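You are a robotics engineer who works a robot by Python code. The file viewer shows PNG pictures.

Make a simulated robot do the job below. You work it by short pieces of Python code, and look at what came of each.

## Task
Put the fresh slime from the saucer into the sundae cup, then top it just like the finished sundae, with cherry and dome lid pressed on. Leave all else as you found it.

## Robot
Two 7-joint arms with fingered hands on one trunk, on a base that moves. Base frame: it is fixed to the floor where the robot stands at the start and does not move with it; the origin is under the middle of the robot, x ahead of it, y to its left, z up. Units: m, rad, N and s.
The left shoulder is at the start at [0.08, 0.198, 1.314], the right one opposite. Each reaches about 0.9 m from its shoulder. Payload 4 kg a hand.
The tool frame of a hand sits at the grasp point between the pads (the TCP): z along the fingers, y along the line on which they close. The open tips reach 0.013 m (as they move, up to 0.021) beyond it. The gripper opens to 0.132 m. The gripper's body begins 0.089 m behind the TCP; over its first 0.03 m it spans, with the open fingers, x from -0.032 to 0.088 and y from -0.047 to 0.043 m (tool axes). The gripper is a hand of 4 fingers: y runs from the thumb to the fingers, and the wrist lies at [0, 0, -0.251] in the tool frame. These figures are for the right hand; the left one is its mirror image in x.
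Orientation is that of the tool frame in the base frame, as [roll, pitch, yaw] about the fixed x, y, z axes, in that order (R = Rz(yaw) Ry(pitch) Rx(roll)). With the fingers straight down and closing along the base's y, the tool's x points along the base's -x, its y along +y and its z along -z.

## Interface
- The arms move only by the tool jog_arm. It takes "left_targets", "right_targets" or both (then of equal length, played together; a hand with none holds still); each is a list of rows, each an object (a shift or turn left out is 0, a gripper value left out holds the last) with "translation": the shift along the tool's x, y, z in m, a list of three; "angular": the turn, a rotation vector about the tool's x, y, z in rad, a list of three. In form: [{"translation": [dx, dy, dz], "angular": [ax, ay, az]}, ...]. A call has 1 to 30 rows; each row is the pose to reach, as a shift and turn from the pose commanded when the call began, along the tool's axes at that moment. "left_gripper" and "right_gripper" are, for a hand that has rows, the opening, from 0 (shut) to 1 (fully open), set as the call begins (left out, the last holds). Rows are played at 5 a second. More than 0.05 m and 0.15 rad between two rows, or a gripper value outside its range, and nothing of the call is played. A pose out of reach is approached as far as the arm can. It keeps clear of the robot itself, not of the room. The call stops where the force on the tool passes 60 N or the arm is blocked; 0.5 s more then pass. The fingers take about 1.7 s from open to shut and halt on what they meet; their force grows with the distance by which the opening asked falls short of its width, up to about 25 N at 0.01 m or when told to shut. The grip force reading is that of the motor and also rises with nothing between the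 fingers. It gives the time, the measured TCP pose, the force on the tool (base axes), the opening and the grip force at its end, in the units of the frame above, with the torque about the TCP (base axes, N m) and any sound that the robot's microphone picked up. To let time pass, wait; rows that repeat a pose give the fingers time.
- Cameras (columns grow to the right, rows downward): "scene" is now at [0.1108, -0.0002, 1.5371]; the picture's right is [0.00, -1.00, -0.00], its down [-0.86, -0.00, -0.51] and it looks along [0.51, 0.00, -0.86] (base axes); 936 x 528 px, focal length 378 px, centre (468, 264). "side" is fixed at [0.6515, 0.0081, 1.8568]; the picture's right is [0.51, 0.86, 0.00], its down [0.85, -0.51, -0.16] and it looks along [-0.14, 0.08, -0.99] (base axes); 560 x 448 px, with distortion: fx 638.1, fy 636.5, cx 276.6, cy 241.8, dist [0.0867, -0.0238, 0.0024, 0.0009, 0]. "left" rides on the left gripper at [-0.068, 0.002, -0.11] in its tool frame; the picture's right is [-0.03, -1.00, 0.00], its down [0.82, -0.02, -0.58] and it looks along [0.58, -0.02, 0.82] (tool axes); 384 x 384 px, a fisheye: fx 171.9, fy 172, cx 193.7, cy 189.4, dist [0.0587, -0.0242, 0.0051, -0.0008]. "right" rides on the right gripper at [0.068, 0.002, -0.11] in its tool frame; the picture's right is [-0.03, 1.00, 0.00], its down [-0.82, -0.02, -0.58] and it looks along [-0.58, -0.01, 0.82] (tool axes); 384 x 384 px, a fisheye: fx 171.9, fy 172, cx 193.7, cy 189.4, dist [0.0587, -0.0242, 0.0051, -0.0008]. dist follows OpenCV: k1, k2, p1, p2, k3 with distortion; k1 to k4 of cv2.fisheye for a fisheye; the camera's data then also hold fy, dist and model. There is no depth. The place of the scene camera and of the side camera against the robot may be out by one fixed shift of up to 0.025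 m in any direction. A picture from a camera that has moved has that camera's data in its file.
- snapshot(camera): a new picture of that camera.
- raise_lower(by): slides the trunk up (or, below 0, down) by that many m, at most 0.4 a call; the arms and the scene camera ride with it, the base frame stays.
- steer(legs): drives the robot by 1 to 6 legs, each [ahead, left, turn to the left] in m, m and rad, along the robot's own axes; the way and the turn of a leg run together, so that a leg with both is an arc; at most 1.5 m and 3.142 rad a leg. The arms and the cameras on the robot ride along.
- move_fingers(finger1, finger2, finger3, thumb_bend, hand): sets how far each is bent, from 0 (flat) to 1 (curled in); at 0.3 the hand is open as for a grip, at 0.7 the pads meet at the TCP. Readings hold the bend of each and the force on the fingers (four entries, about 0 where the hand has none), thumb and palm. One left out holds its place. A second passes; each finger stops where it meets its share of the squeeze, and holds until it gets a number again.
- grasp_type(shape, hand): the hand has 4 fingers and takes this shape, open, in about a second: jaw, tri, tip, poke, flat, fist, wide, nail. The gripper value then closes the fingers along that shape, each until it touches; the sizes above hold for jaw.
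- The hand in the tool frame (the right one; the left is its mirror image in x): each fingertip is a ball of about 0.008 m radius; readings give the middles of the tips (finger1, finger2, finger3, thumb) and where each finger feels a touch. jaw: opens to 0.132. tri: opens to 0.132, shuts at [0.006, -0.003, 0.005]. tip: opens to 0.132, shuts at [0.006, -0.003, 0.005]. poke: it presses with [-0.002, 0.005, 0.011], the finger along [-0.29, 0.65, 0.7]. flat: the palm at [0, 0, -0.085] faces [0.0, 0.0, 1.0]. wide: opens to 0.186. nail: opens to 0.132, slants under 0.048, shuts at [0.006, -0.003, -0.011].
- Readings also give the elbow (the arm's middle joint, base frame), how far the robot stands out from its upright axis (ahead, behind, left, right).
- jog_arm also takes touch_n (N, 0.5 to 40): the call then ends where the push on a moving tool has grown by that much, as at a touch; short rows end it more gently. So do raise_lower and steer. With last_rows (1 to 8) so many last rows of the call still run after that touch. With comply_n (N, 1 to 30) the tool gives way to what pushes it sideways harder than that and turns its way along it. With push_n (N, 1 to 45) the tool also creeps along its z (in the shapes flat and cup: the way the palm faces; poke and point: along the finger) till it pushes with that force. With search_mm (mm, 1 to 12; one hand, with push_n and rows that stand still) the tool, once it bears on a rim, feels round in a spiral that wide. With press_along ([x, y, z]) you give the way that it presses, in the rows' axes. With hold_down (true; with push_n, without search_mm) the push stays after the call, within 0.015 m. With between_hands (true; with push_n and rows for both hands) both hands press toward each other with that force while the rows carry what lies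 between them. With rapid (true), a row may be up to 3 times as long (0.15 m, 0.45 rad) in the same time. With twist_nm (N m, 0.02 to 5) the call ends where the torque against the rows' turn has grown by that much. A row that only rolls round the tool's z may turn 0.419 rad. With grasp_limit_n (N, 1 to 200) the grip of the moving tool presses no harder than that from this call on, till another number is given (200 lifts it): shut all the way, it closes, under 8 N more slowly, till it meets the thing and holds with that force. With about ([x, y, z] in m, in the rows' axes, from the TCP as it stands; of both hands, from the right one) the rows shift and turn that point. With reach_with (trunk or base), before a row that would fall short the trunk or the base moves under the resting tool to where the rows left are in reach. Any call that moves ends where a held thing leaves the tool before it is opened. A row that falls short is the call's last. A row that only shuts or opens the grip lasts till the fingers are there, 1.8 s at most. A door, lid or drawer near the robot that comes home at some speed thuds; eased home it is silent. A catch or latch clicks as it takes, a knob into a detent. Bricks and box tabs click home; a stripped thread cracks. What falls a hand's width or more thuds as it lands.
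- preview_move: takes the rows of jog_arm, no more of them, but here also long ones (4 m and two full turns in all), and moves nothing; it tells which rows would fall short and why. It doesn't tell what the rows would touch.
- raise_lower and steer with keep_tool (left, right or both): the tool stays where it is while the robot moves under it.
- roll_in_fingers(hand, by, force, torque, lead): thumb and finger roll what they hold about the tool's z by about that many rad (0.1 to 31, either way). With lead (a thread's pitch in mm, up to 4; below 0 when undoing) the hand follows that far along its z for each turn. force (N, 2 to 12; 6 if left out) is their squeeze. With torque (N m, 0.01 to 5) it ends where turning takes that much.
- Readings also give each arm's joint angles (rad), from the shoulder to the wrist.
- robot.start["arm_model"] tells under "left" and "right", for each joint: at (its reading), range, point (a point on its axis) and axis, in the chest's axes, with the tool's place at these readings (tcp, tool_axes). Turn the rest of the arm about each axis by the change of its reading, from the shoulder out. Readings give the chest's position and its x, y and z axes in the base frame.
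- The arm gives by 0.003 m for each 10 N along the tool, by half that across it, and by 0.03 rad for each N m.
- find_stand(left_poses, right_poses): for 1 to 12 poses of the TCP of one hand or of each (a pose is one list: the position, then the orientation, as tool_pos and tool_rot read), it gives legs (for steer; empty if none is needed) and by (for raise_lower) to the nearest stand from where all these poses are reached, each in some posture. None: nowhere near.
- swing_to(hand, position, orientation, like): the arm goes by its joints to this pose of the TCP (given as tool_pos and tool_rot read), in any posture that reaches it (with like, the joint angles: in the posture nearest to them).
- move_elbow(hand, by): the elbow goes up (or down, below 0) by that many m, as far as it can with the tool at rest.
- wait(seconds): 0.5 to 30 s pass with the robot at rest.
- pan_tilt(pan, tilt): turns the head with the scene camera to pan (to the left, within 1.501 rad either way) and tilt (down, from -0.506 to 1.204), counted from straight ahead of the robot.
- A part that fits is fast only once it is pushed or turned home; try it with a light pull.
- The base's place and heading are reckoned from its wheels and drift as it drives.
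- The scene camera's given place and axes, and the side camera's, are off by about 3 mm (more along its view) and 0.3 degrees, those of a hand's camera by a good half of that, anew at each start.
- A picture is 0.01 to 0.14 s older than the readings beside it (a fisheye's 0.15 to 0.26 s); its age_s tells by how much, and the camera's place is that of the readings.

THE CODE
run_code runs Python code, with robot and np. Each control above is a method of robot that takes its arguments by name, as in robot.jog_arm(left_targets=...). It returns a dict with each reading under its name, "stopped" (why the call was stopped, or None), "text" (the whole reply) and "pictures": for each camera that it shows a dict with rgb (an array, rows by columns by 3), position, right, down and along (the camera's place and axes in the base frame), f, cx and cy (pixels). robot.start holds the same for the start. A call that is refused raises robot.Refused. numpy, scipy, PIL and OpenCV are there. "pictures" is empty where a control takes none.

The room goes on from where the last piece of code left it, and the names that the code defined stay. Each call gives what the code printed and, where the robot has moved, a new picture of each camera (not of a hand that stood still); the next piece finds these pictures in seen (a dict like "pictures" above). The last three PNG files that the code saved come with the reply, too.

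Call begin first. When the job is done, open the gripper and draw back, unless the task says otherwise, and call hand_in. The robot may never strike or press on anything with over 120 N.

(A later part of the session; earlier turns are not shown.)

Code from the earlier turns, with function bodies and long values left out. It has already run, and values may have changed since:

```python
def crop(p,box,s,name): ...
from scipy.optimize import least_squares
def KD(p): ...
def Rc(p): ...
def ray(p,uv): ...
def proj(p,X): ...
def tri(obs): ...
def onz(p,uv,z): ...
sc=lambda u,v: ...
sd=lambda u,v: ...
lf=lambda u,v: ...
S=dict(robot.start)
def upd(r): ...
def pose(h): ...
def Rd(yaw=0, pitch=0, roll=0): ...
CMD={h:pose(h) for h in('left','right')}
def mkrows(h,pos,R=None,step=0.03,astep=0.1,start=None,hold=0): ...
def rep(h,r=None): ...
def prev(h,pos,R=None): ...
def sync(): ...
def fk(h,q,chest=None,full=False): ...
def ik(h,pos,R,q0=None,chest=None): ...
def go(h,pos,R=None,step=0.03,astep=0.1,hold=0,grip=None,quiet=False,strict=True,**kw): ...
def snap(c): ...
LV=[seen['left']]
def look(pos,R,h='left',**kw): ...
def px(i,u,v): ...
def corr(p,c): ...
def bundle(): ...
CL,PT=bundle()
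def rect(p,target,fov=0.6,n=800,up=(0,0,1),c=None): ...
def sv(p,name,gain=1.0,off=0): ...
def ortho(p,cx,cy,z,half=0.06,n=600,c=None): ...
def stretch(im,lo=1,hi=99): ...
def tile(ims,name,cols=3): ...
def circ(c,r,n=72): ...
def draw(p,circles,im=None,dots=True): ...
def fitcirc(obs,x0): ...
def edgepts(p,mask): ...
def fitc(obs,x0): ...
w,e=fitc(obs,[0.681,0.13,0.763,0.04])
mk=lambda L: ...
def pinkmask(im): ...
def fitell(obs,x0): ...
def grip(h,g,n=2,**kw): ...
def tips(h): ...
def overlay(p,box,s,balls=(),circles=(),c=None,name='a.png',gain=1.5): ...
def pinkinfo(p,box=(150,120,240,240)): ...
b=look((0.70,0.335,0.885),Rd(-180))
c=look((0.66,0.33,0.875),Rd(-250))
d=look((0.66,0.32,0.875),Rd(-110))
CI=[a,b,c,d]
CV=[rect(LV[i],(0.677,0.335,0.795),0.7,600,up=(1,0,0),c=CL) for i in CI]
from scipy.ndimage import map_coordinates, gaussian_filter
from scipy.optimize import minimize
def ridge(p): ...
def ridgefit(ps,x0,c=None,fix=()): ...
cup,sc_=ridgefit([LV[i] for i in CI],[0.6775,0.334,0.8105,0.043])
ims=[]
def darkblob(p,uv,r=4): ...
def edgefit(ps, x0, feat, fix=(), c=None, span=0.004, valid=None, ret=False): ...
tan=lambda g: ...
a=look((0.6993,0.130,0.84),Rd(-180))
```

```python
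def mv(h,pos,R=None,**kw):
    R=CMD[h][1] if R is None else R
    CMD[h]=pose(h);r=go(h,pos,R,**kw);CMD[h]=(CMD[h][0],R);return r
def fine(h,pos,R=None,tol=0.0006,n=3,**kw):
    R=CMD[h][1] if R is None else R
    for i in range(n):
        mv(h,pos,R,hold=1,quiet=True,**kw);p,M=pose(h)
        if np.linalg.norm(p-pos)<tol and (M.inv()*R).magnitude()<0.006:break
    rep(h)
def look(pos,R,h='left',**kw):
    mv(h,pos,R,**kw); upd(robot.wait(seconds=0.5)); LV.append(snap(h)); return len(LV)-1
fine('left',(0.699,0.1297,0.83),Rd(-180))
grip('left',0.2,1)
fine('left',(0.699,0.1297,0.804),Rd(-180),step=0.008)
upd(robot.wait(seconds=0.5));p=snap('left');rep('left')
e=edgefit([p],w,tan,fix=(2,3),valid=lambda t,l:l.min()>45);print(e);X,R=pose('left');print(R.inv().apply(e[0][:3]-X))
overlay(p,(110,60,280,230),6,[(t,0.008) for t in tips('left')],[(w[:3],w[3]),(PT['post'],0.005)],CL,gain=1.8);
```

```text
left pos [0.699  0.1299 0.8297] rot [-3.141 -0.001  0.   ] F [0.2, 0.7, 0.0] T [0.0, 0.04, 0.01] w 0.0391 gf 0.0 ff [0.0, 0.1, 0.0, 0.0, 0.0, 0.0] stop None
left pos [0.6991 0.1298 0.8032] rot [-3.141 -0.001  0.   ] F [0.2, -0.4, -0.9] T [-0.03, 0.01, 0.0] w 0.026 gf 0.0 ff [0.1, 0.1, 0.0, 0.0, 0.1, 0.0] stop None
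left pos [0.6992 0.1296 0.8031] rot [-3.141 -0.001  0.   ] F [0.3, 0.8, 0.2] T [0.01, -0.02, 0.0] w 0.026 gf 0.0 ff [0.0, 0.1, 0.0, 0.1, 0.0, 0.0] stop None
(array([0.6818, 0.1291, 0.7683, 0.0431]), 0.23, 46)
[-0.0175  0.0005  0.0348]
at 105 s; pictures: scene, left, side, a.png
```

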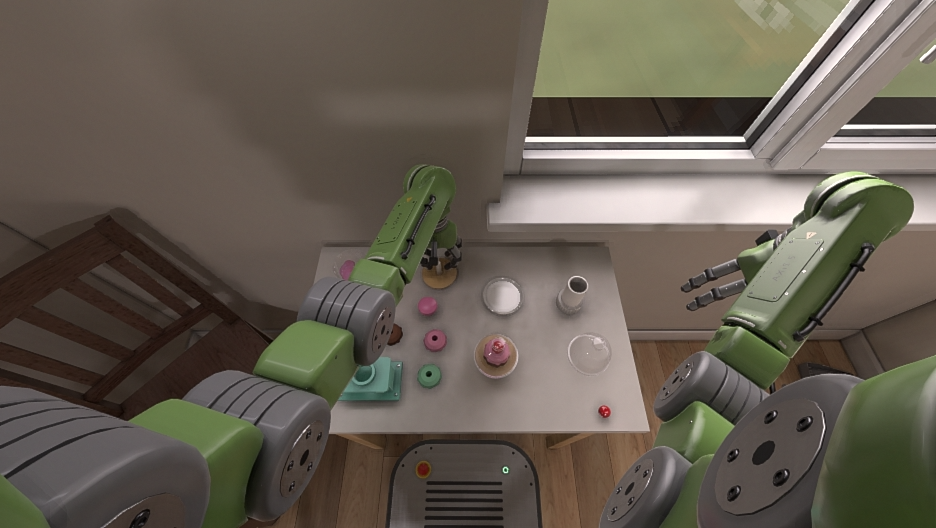

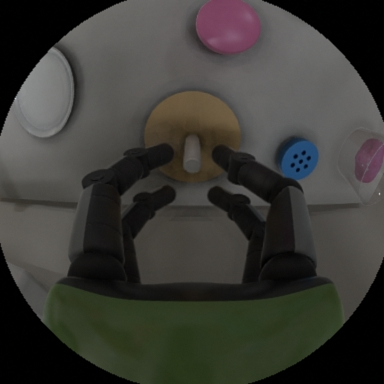

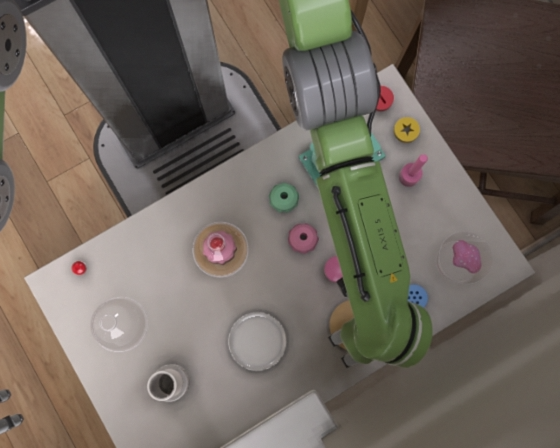

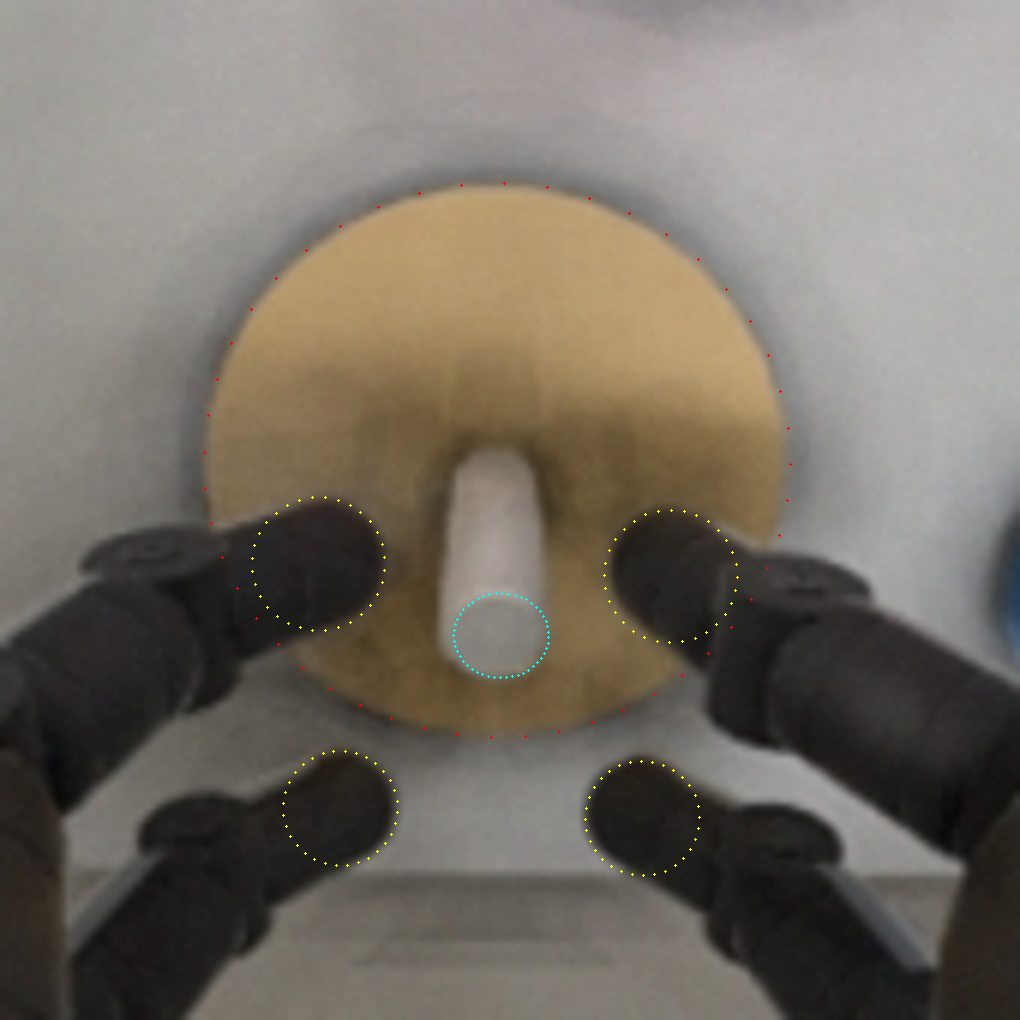

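```python
r=grip('left',0.0,4,grasp_limit_n=8);rep('left');print(r.get('left_touch'),r['left_fingertips'])
p0=snap('left')
mv('left',pose('left')[0]+[0,0,0.012],step=0.004,hold=2);upd(robot.wait(seconds=0.5))
p=snap('left');print(S.get('left_touch'),S['left_fingertips'])
X,R=pose('left');wc=X+R.apply([-0.0175,0.0005,0.0348])
tile([overlay(p0,(110,60,280,230),4,[],[(w[:3],w[3])],CL,gain=1.8),overlay(p,(110,60,280,230),4,[(t,0.008) for t in tips('left')],[(wc,w[3]),(wc+[0,0,0.047],0.0055)],CL,gain=1.8)],'a.png',2)
```

```text
left pos [0.6991 0.1296 0.803 ] rot [-3.141 -0.001  0.   ] F [0.7, -0.3, -0.5] T [-0.04, 0.03, 0.0] w 0.0045 gf 7.7 ff [7.5, 0.0, 0.1, 0.0, 7.5, 0.0] stop None
[[-0.018, 0.0063, 0.0053], None, None, [-0.0188, -0.0044, 0.0049]] [[-0.0179, 0.0114, 0.0047], [0.0182, 0.0052, 0.004], [0.018, -0.0056, 0.0049], [-0.0177, -0.0113, 0.0053]]
left pos [0.7001 0.1293 0.8165] rot [-3.141 -0.001  0.   ] F [0.1, -0.6, -0.2] T [0.0, -0.02, -0.01] w 0.0049 gf 8.7 ff [7.4, 0.0, 0.0, 0.0, 7.4, 0.1] stop None
[[-0.0178, 0.006, 0.0046], None, None, [-0.0185, -0.0047, 0.0052]] [[-0.0179, 0.0114, 0.0047], [0.0182, 0.0052, 0.004], [0.018, -0.0056, 0.0049], [-0.0177, -0.0113, 0.0053]]
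at 109 s; pictures: scene, left, side, a.png
```

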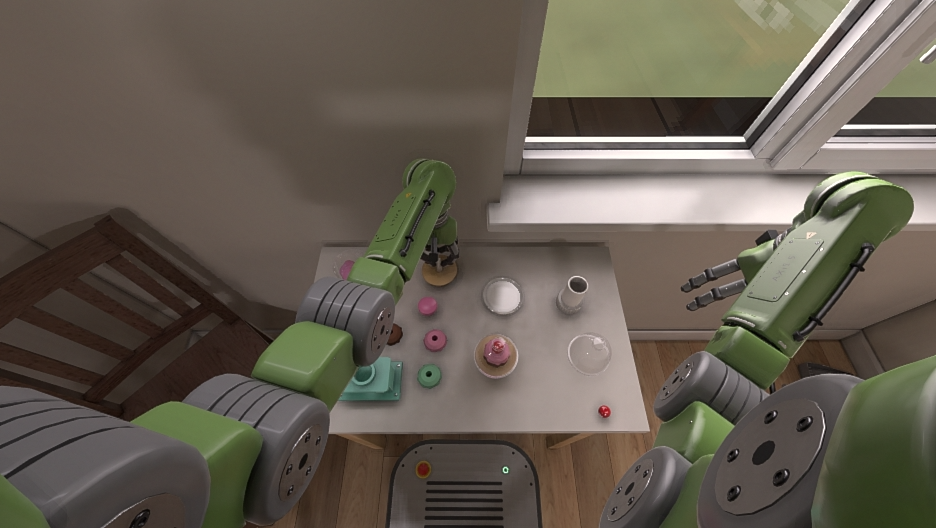

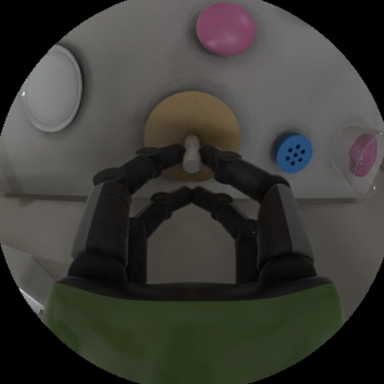

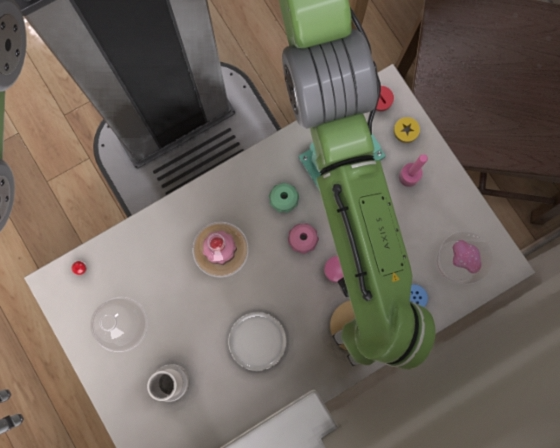

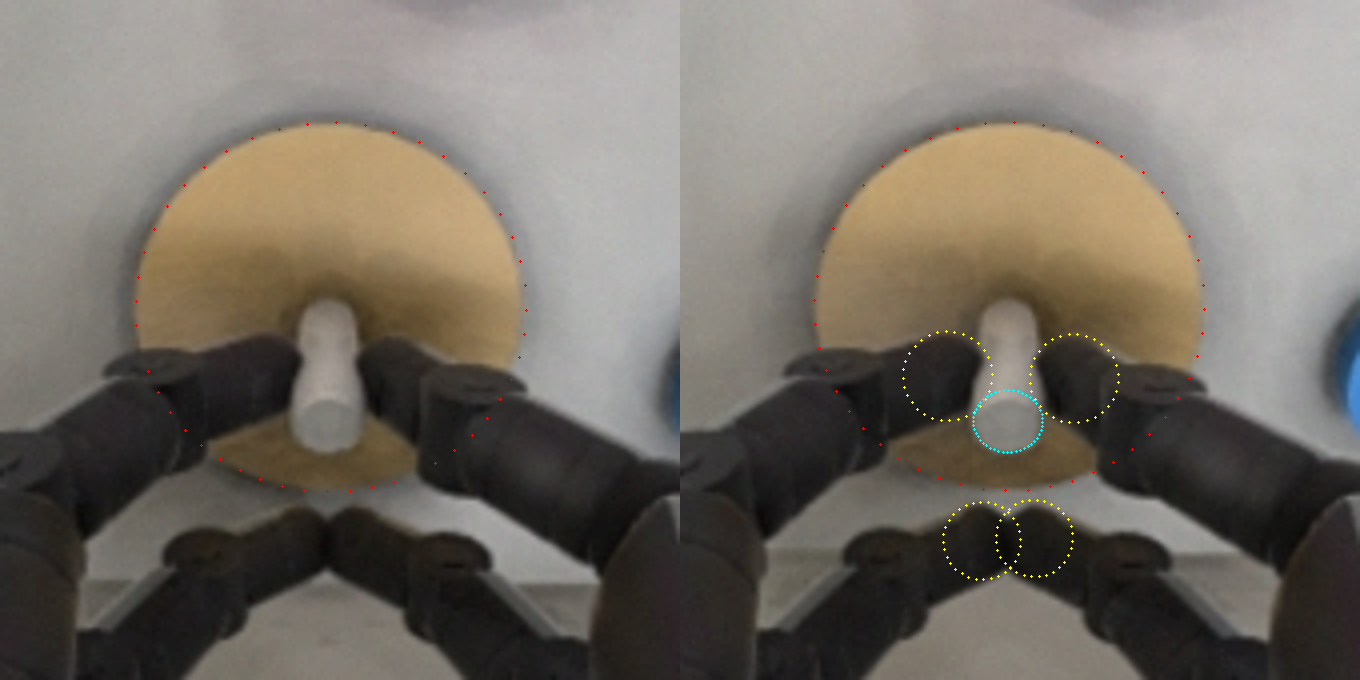

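```python
mv('left',(0.699,0.13,0.885),Rd(-180),step=0.015)
mv('left',(0.6948,0.26,0.885),step=0.025)
upd(robot.wait(seconds=0.5));pa=snap('left');print(ridgefit([pa],cup,fix=(2,3)))
mv('left',(0.6948,0.3342,0.885),step=0.02)
fine('left',(0.6948,0.3342,0.866),step=0.008)
upd(robot.wait(seconds=0.5));p=snap('left')
X,R=pose('left');wc=X+R.apply([-0.0175,0.0005,0.0348])
print(edgefit([p],np.r_[wc,0.043],tan,fix=(2,3),valid=lambda t,l:l.min()>35),wc)
tile([overlay(pa,(170,60,340,230),4,[],[(cup[:3],cup[3])],CL,gain=2),overlay(p,(110,60,280,230),4,[],[(wc,w[3]),(cup[:3],cup[3]),((cup[0],cup[1],0.763),0.0345)],CL,gain=2)],'a.png',2)
```

```text
left pos [0.6964 0.1295 0.8839] rot [-3.141 -0.003  0.   ] F [-0.4, 0.0, 0.0] T [0.01, -0.02, 0.02] w 0.0049 gf 7.4 ff [7.4, 0.0, 0.1, 0.0, 7.4, 0.1] stop None
left pos [0.695  0.2633 0.8858] rot [ 3.14  -0.001  0.   ] F [0.2, 0.5, 0.1] T [0.02, -0.03, -0.04] w 0.0049 gf 7.9 ff [7.3, 0.1, 0.0, 0.0, 7.4, 0.0] stop None
(array([0.6773, 0.3327, 0.8131, 0.0425]), np.float64(0.8504246963954034))
left pos [0.6982 0.3318 0.8821] rot [ 3.14  -0.001  0.   ] F [0.2, 0.1, -0.7] T [0.02, -0.01, 0.02] w 0.0049 gf 8.2 ff [7.5, 0.0, 0.0, 0.0, 7.4, 0.0] stop None
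left pos [0.6946 0.3332 0.8652] rot [ 3.136 -0.002  0.004] F [-0.7, 0.6, -0.8] T [-0.01, -0.04, -0.01] w 0.0049 gf 8.2 ff [7.5, 0.0, 0.1, 0.1, 7.4, 0.1] stop None
(array([0.6775, 0.333 , 0.8305, 0.043 ]), 0.08, 47) [0.6772 0.3324 0.8305]
at 117 s; pictures: scene, left, side, a.png
```

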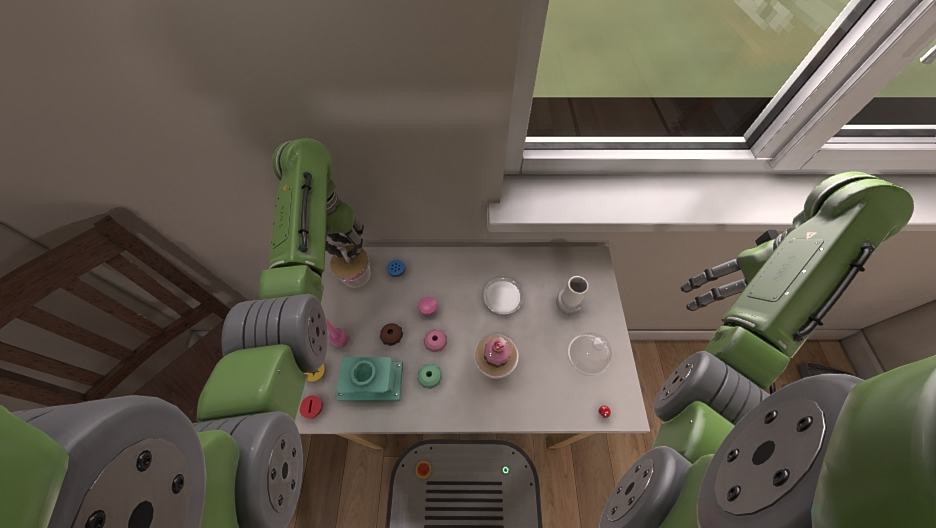

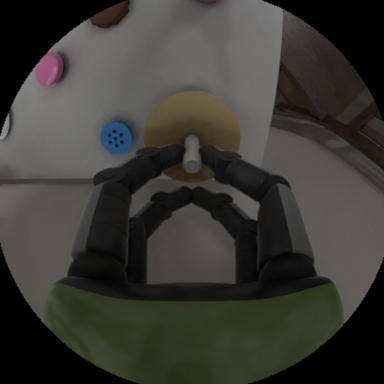

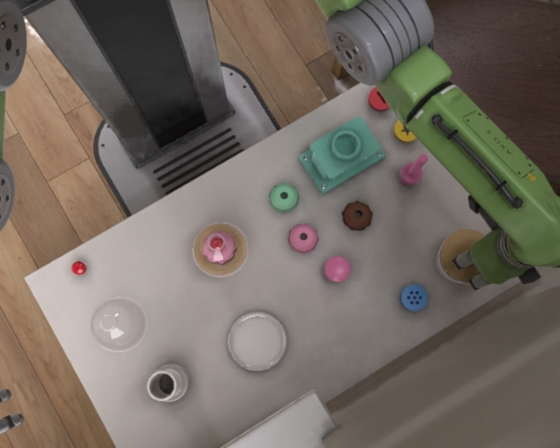

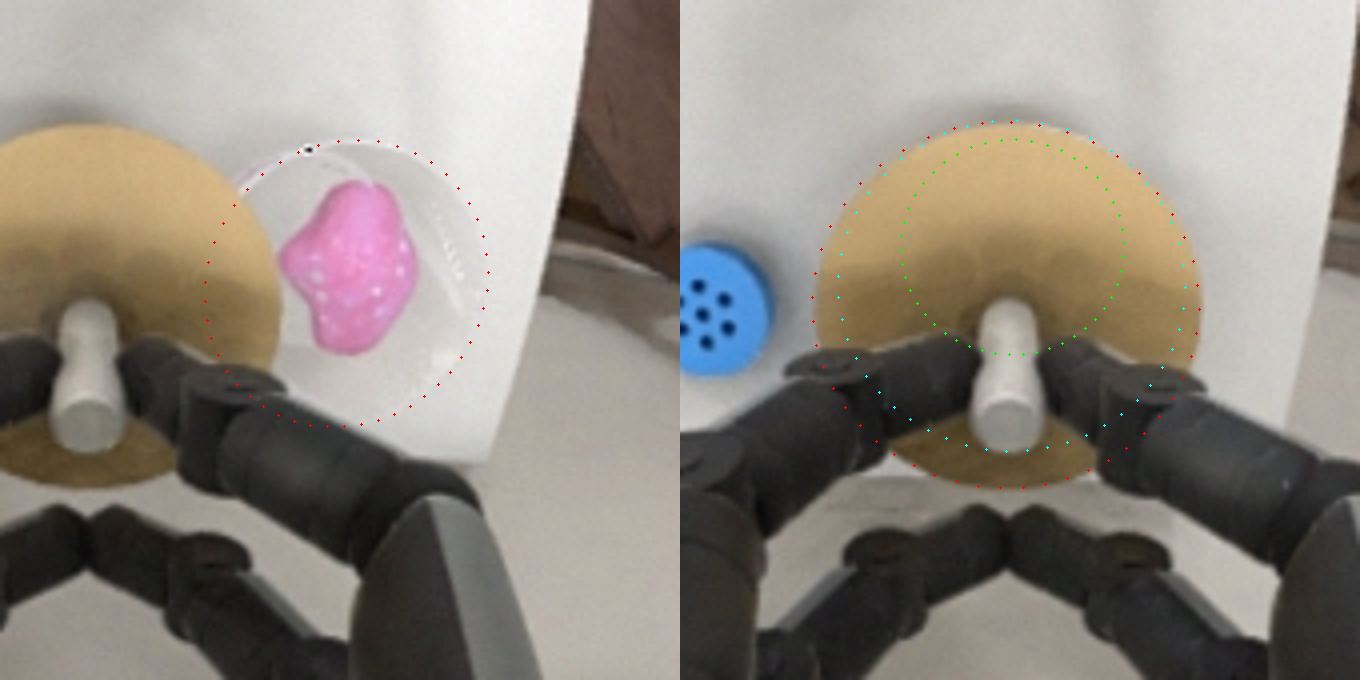

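```python
mv('left',(0.6947,0.3337,0.858),Rd(-180),step=0.002,touch_n=2)
if not S['stopped']:
    r=mv('left',(0.6947,0.3337,0.843),Rd(-180),step=0.001,touch_n=2)
upd(robot.wait(seconds=0.5));rep('left');p=snap('left')
X,R=pose('left');wc=X+R.apply([-0.0175,0.0005,0.0348])
print(edgefit([p],np.r_[wc,0.043],tan,fix=(2,3),valid=lambda t,l:l.min()>35),wc)
overlay(p,(110,60,280,230),5,[],[(wc,w[3]),(cup[:3],cup[3]),((cup[0],cup[1],0.763),0.0345)],CL,gain=2);
crop(snap('scene'),(320,230,390,300),10,'b.png')
```

```text
left pos [0.6942 0.3345 0.8587] rot [ 3.139 -0.001 -0.003] F [0.1, 0.6, -0.7] T [-0.02, -0.02, 0.03] w 0.0049 gf 7.2 ff [7.4, 0.1, 0.1, 0.0, 7.4, 0.0] stop None
left pos [0.6953 0.3342 0.8482] rot [ 3.139 -0.001 -0.003] F [0.1, 1.3, 0.4] T [0.02, 0.0, 0.0] w 0.005 gf 7.7 ff [7.8, 0.0, 0.0, 0.0, 7.9, 0.1] stop stopped in row 13 (left hand): the force on the tool changed by as much as was asked; the commanded pose now lies on the row's line, as far along as the tool got
left pos [0.6954 0.3346 0.848 ] rot [ 3.139 -0.001 -0.003] F [1.2, -0.9, 1.6] T [0.01, 0.01, 0.0] w 0.005 gf 8.3 ff [8.2, 0.0, 0.1, 0.0, 7.8, 0.0] stop None
(array([0.6772, 0.3345, 0.8132, 0.043 ]), 0.09, 45) [0.6779 0.3341 0.8132]
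at 121 s; pictures: scene, left, side, a.png, b.png
```

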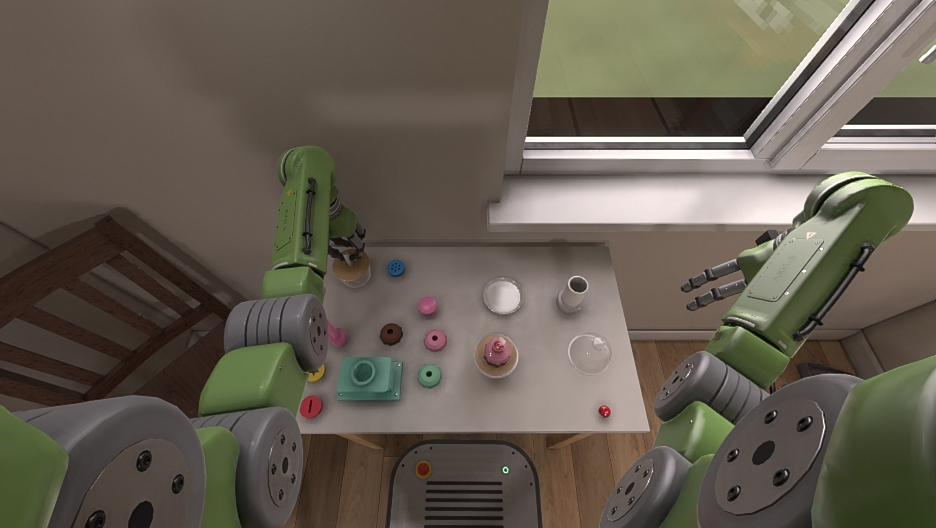

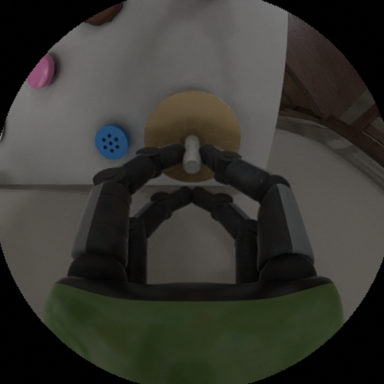

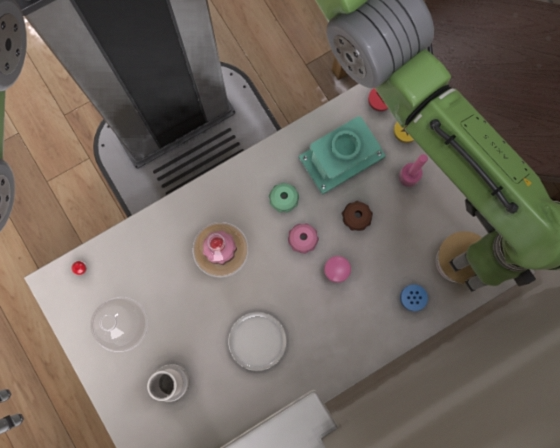

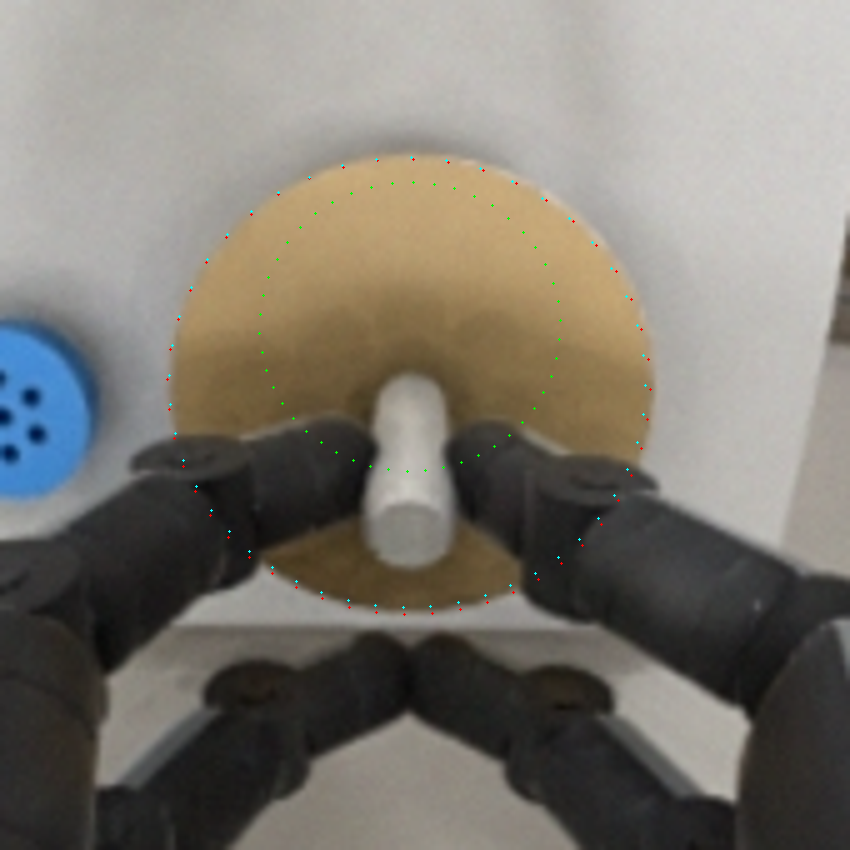

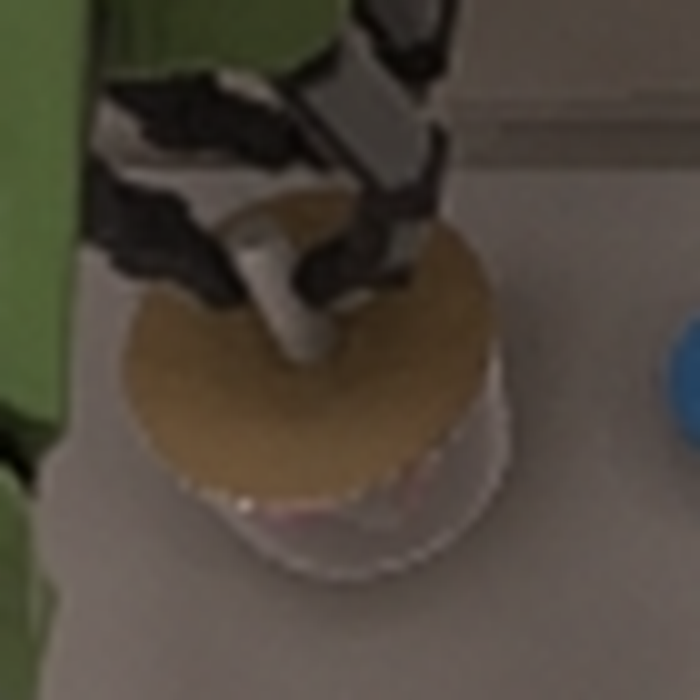

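```python
grip('left',0.25,2);rep('left')
a=look((0.695,0.334,0.895),Rd(-180),step=0.012)
grip('left',0.6,1)
b=look((0.66,0.335,0.895),Rd(-250))
c=look((0.66,0.33,0.895),Rd(-110))
d=look((0.64,0.334,0.895),Rd(-180))
WI=[a,b,c,d];print(WI)
w2,e,n=edgefit([LV[i] for i in WI],[0.6772,0.334,0.8132,0.043],tan,valid=lambda t,l:l.min()>35);print(w2,e,n)
for i in WI: print(edgefit([LV[i]],w2,tan,fix=(2,3),valid=lambda t,l:l.min()>35))
WV=[rect(LV[i],(0.677,0.334,0.82),0.75,600,c=CL) for i in WI]
tile([draw(v,[(w2[:3],w2[3]),(w2[:3]+[0,0,0.047],0.0055)],stretch(v['rgb'],2,99)) for v in WV],'a.png',2)
```

```text
left pos [0.6959 0.3349 0.8499] rot [ 3.139 -0.001 -0.003] F [-0.1, -0.3, -0.5] T [-0.05, 0.02, -0.02] w 0.0324 gf 0.1 ff [0.0, 0.1, 0.0, 0.0, 0.0, 0.0] stop None
left pos [0.695  0.3321 0.8943] rot [-3.136 -0.002 -0.003] F [-0.1, -0.5, 0.1] T [-0.02, -0.02, 0.0] w 0.0323 gf 0.1 ff [0.1, 0.0, 0.1, 0.0, 0.1, 0.0] stop None
left pos [0.6594 0.3367 0.8929] rot [-3.138 -0.001 -1.227] F [-0.4, -0.1, 0.1] T [0.03, 0.0, 0.01] w 0.0796 gf 0.0 ff [0.0, 0.0, 0.0, 0.1, 0.0, 0.1] stop None
left pos [0.66   0.3304 0.8956] rot [-3.134  0.002  1.221] F [0.7, -0.8, 0.7] T [0.03, 0.01, 0.0] w 0.0796 gf 0.1 ff [0.0, 0.0, 0.1, 0.1, 0.0, 0.0] stop None
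left pos [0.641  0.3356 0.8942] rot [-3.139  0.003  0.003] F [0.6, -0.1, -0.8] T [-0.06, -0.03, -0.01] w 0.0796 gf 0.0 ff [0.0, 0.0, 0.0, 0.0, 0.0, 0.0] stop None
[15, 16, 17, 18]
[0.6764 0.3335 0.8164 0.0422] 0.25 275
(array([0.6765, 0.3338, 0.8164, 0.0422]), 0.05, 61)
(array([0.6774, 0.3323, 0.8164, 0.0422]), 0.27, 72)
(array([0.676 , 0.3331, 0.8164, 0.0422]), 0.1, 72)
(array([0.6763, 0.3336, 0.8164, 0.0422]), 0.11, 69)
at 138 s; pictures: scene, left, side, a.png
```

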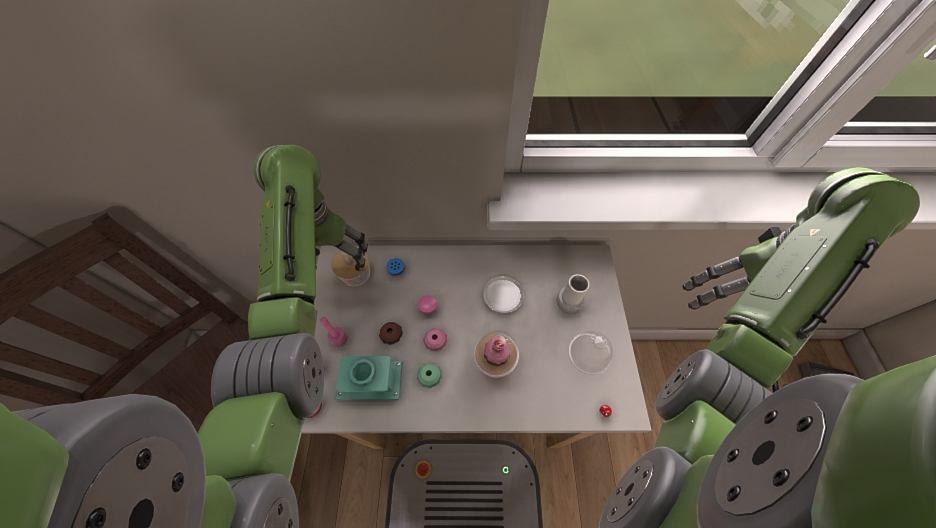

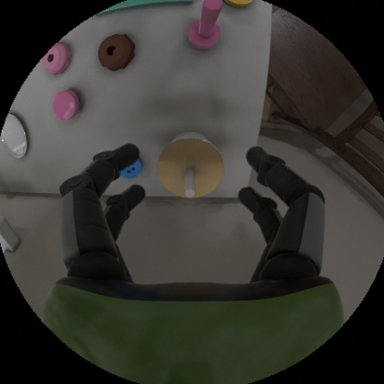

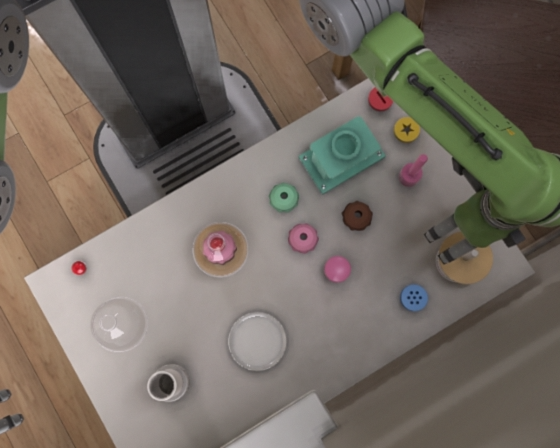

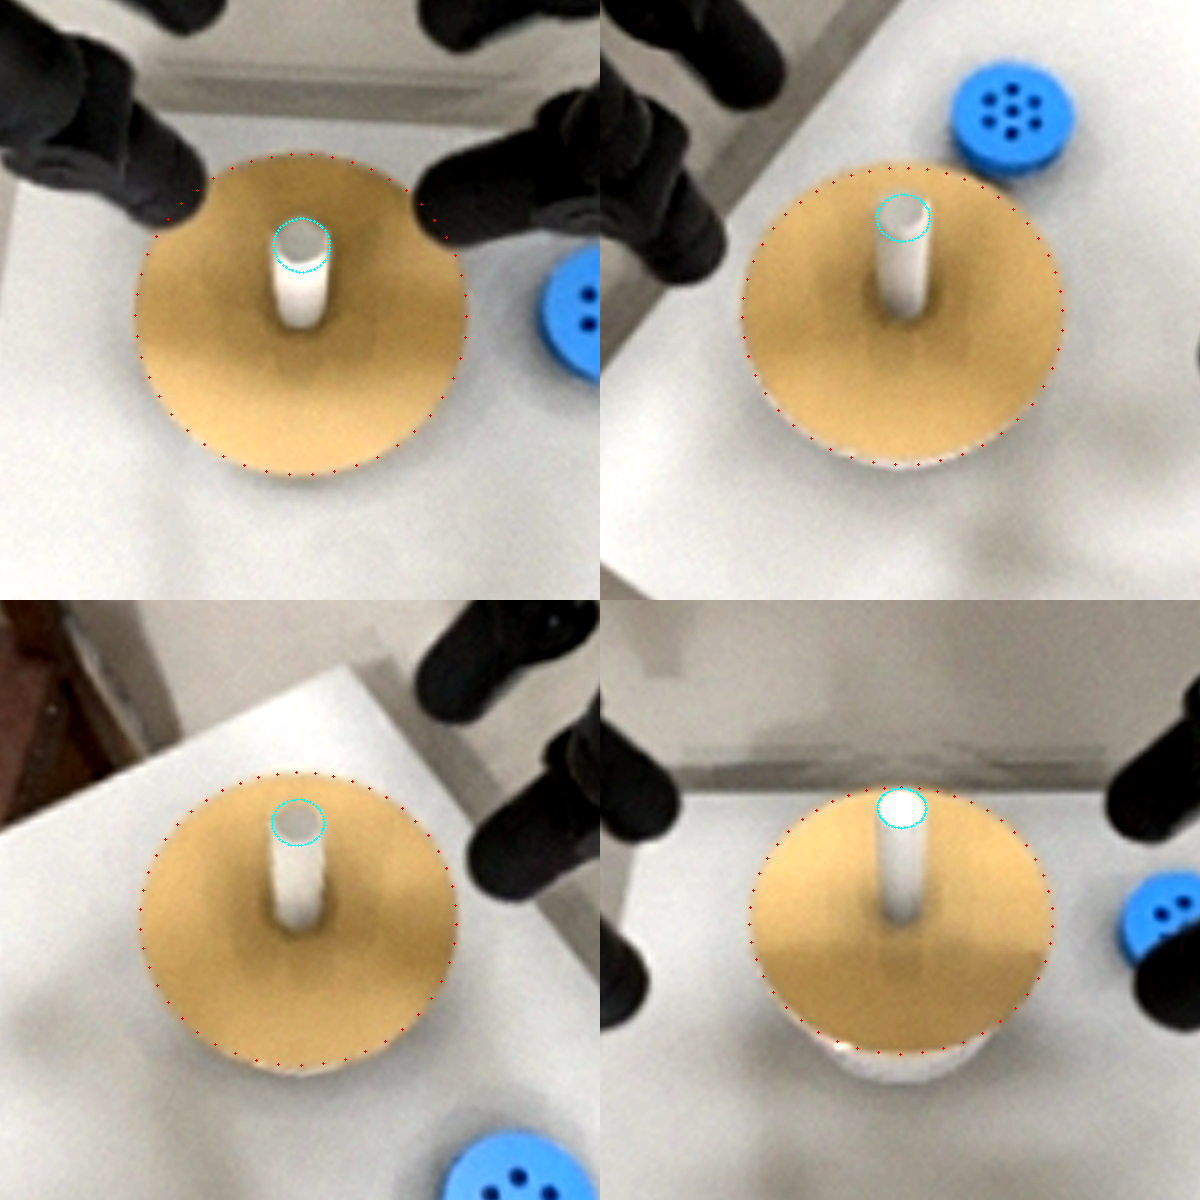

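```python
print('barrel',tri([(corr(LV[i],CL),px(i,*uv)) for i,uv in {5:(1183,243),1:(624,655),2:(1003,323)}.items()]))
print('plunger',tri([(corr(LV[1],CL),px(1,484,585)),(corr(LV[13],CL),(351,159))]))
mw,e,n=edgefit([LV[i] for i in (5,6,7,8)],[0.4635,0.0,0.8145,0.0425],lambda g:g[...,1]-g[...,2],valid=lambda t,l:l.min()>35);print('model wafer',mw,e,n)
mv('left',(0.59,0.25,0.90),Rd(-180))
a=look((0.55,0.232,0.84),Rd(-180),grip=0.5)
overlay(LV[a],(110,30,280,200),6,[(t,0.008) for t in tips('left')],[(PT['brown'],0.006),((*PT['brown'][:2],0.765),0.025)],CL,gain=2);
```

```text
barrel (array([0.4223, 0.2644, 0.8312]), array([0.0007, 0.0006, 0.0013]))
plunger (array([0.5096, 0.3457, 0.8718]), array([0.0004, 0.0004]))
model wafer [0.4641 0.0017 0.8163 0.0422] 0.35 227
left pos [0.5895 0.25   0.9019] rot [ 3.137 -0.003 -0.004] F [0.9, -0.1, -0.1] T [0.02, -0.02, -0.03] w 0.0796 gf 0.0 ff [0.0, 0.0, 0.0, 0.1, 0.1, 0.0] stop None
left pos [0.5526 0.2301 0.8363] rot [-3.14   0.001 -0.004] F [0.4, -0.5, 0.8] T [0.0, 0.04, -0.03] w 0.064 gf 0.0 ff [0.0, 0.0, 0.0, 0.1, 0.1, 0.1] stop None
at 141 s; pictures: scene, left, side, a.png
```

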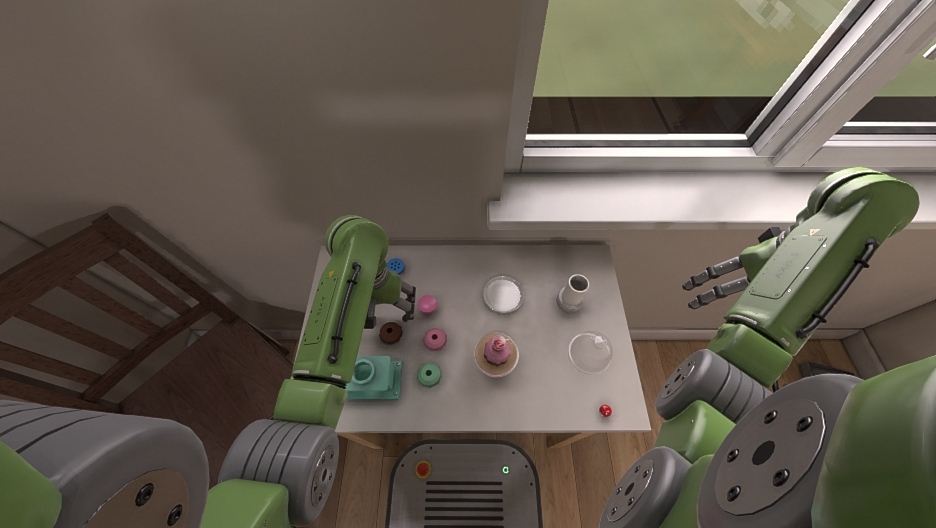

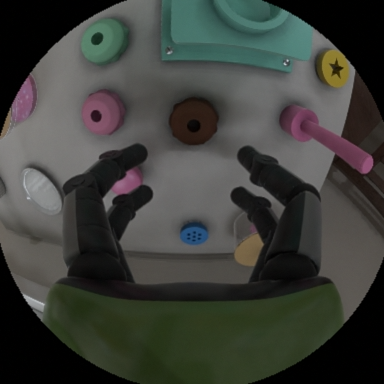

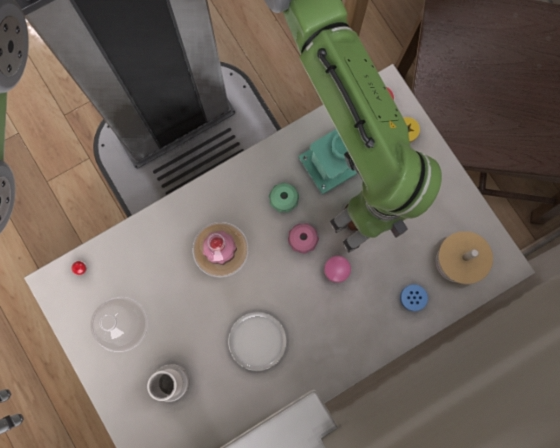

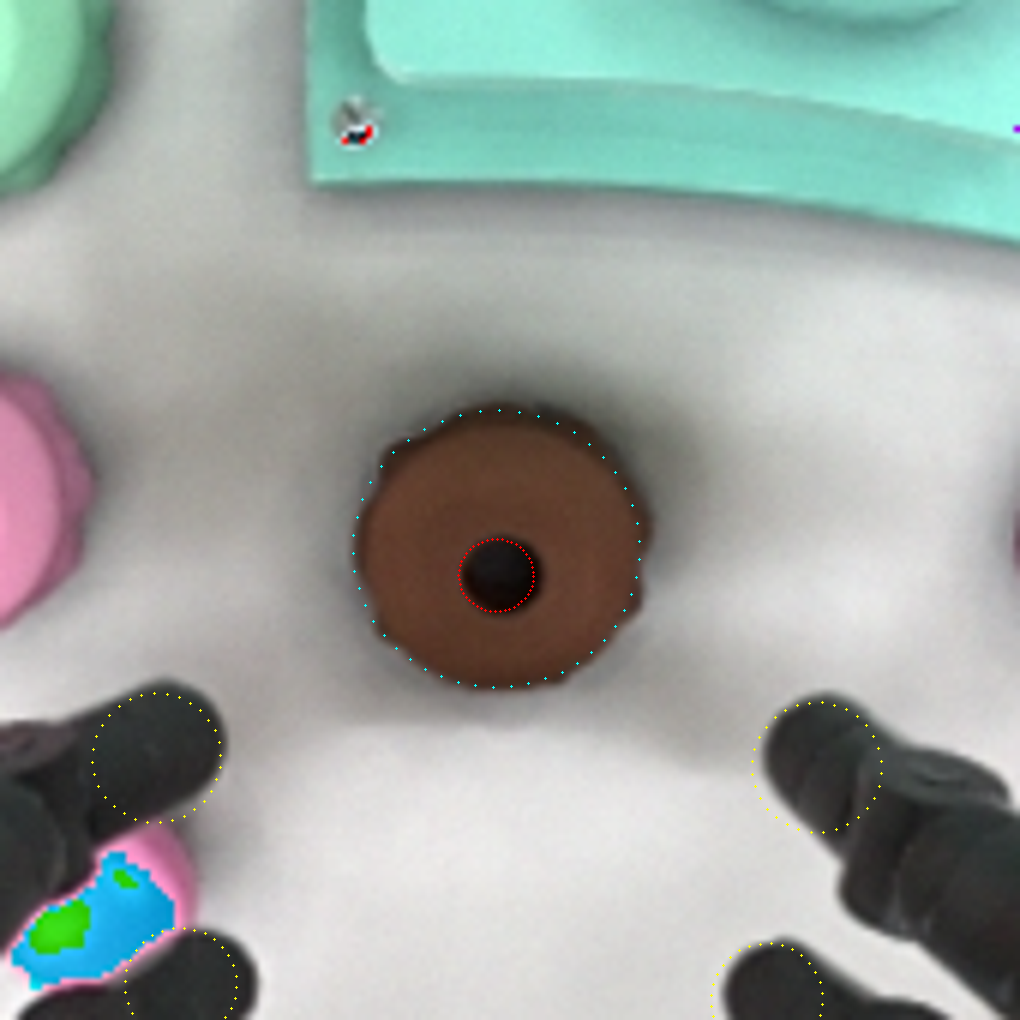

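```python
def overlay(p,box,s,balls=(),circles=(),c=None,name='a.png',gain=1.5,_o=overlay):
    return _o(p,box,s,balls,circles,c,name,float(gain))
mv('left',(0.5251,0.2325,0.81),Rd(-180),grip=0.45,step=0.015)
fine('left',(0.5251,0.2325,0.785),Rd(-180),step=0.008)
mv('left',(0.5251,0.2325,0.775),Rd(-180),step=0.002,touch_n=2)
p0=snap('left')
r=grip('left',0.0,4,grasp_limit_n=8);rep('left');print(r.get('left_touch'),r['left_fingertips'])
p=snap('left');X,R=pose('left')
tile([overlay(q,(130,100,260,230),6,[],[((X[0],X[1],0.7806),0.0065),((X[0],X[1],0.765),0.025)],CL,gain=2) for q in(p0,p)],'a.png',2)
```

```text
left pos [0.5248 0.2322 0.8122] rot [-3.138  0.002  0.009] F [-0.3, 0.6, 0.0] T [0.0, 0.01, 0.0] w 0.059 gf 0.0 ff [0.1, 0.1, 0.0, 0.0, 0.1, 0.0] stop None
left pos [0.5256 0.2321 0.7854] rot [ 3.14   0.001 -0.002] F [-0.2, 0.1, -0.3] T [-0.04, 0.01, -0.02] w 0.0588 gf 0.0 ff [0.1, 0.0, 0.0, 0.1, 0.0, 0.0] stop None
left pos [0.5255 0.2324 0.7748] rot [ 3.141 -0.002  0.004] F [-0.9, -0.5, -0.1] T [0.0, 0.02, 0.02] w 0.0588 gf 0.1 ff [0.3, 0.1, 0.0, 0.1, 0.0, 0.0] stop None
left pos [0.5258 0.2328 0.7749] rot [ 3.141 -0.002  0.004] F [-0.1, -0.2, 0.6] T [0.01, 0.07, 0.01] w 0.031 gf 5.3 ff [6.4, 5.2, 4.0, 0.0, 6.1, 0.0] stop None
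[[-0.0156, 0.0197, 0.0059], [0.0152, 0.0195, 0.0054], [0.0155, -0.0174, 0.0043], [-0.016, -0.0183, 0.0058]] [[-0.0184, 0.0258, 0.0052], [0.0179, 0.0242, 0.0048], [0.0186, -0.0217, 0.0053], [-0.0193, -0.0235, 0.005]]
at 149 s; pictures: scene, left, side, a.png
```

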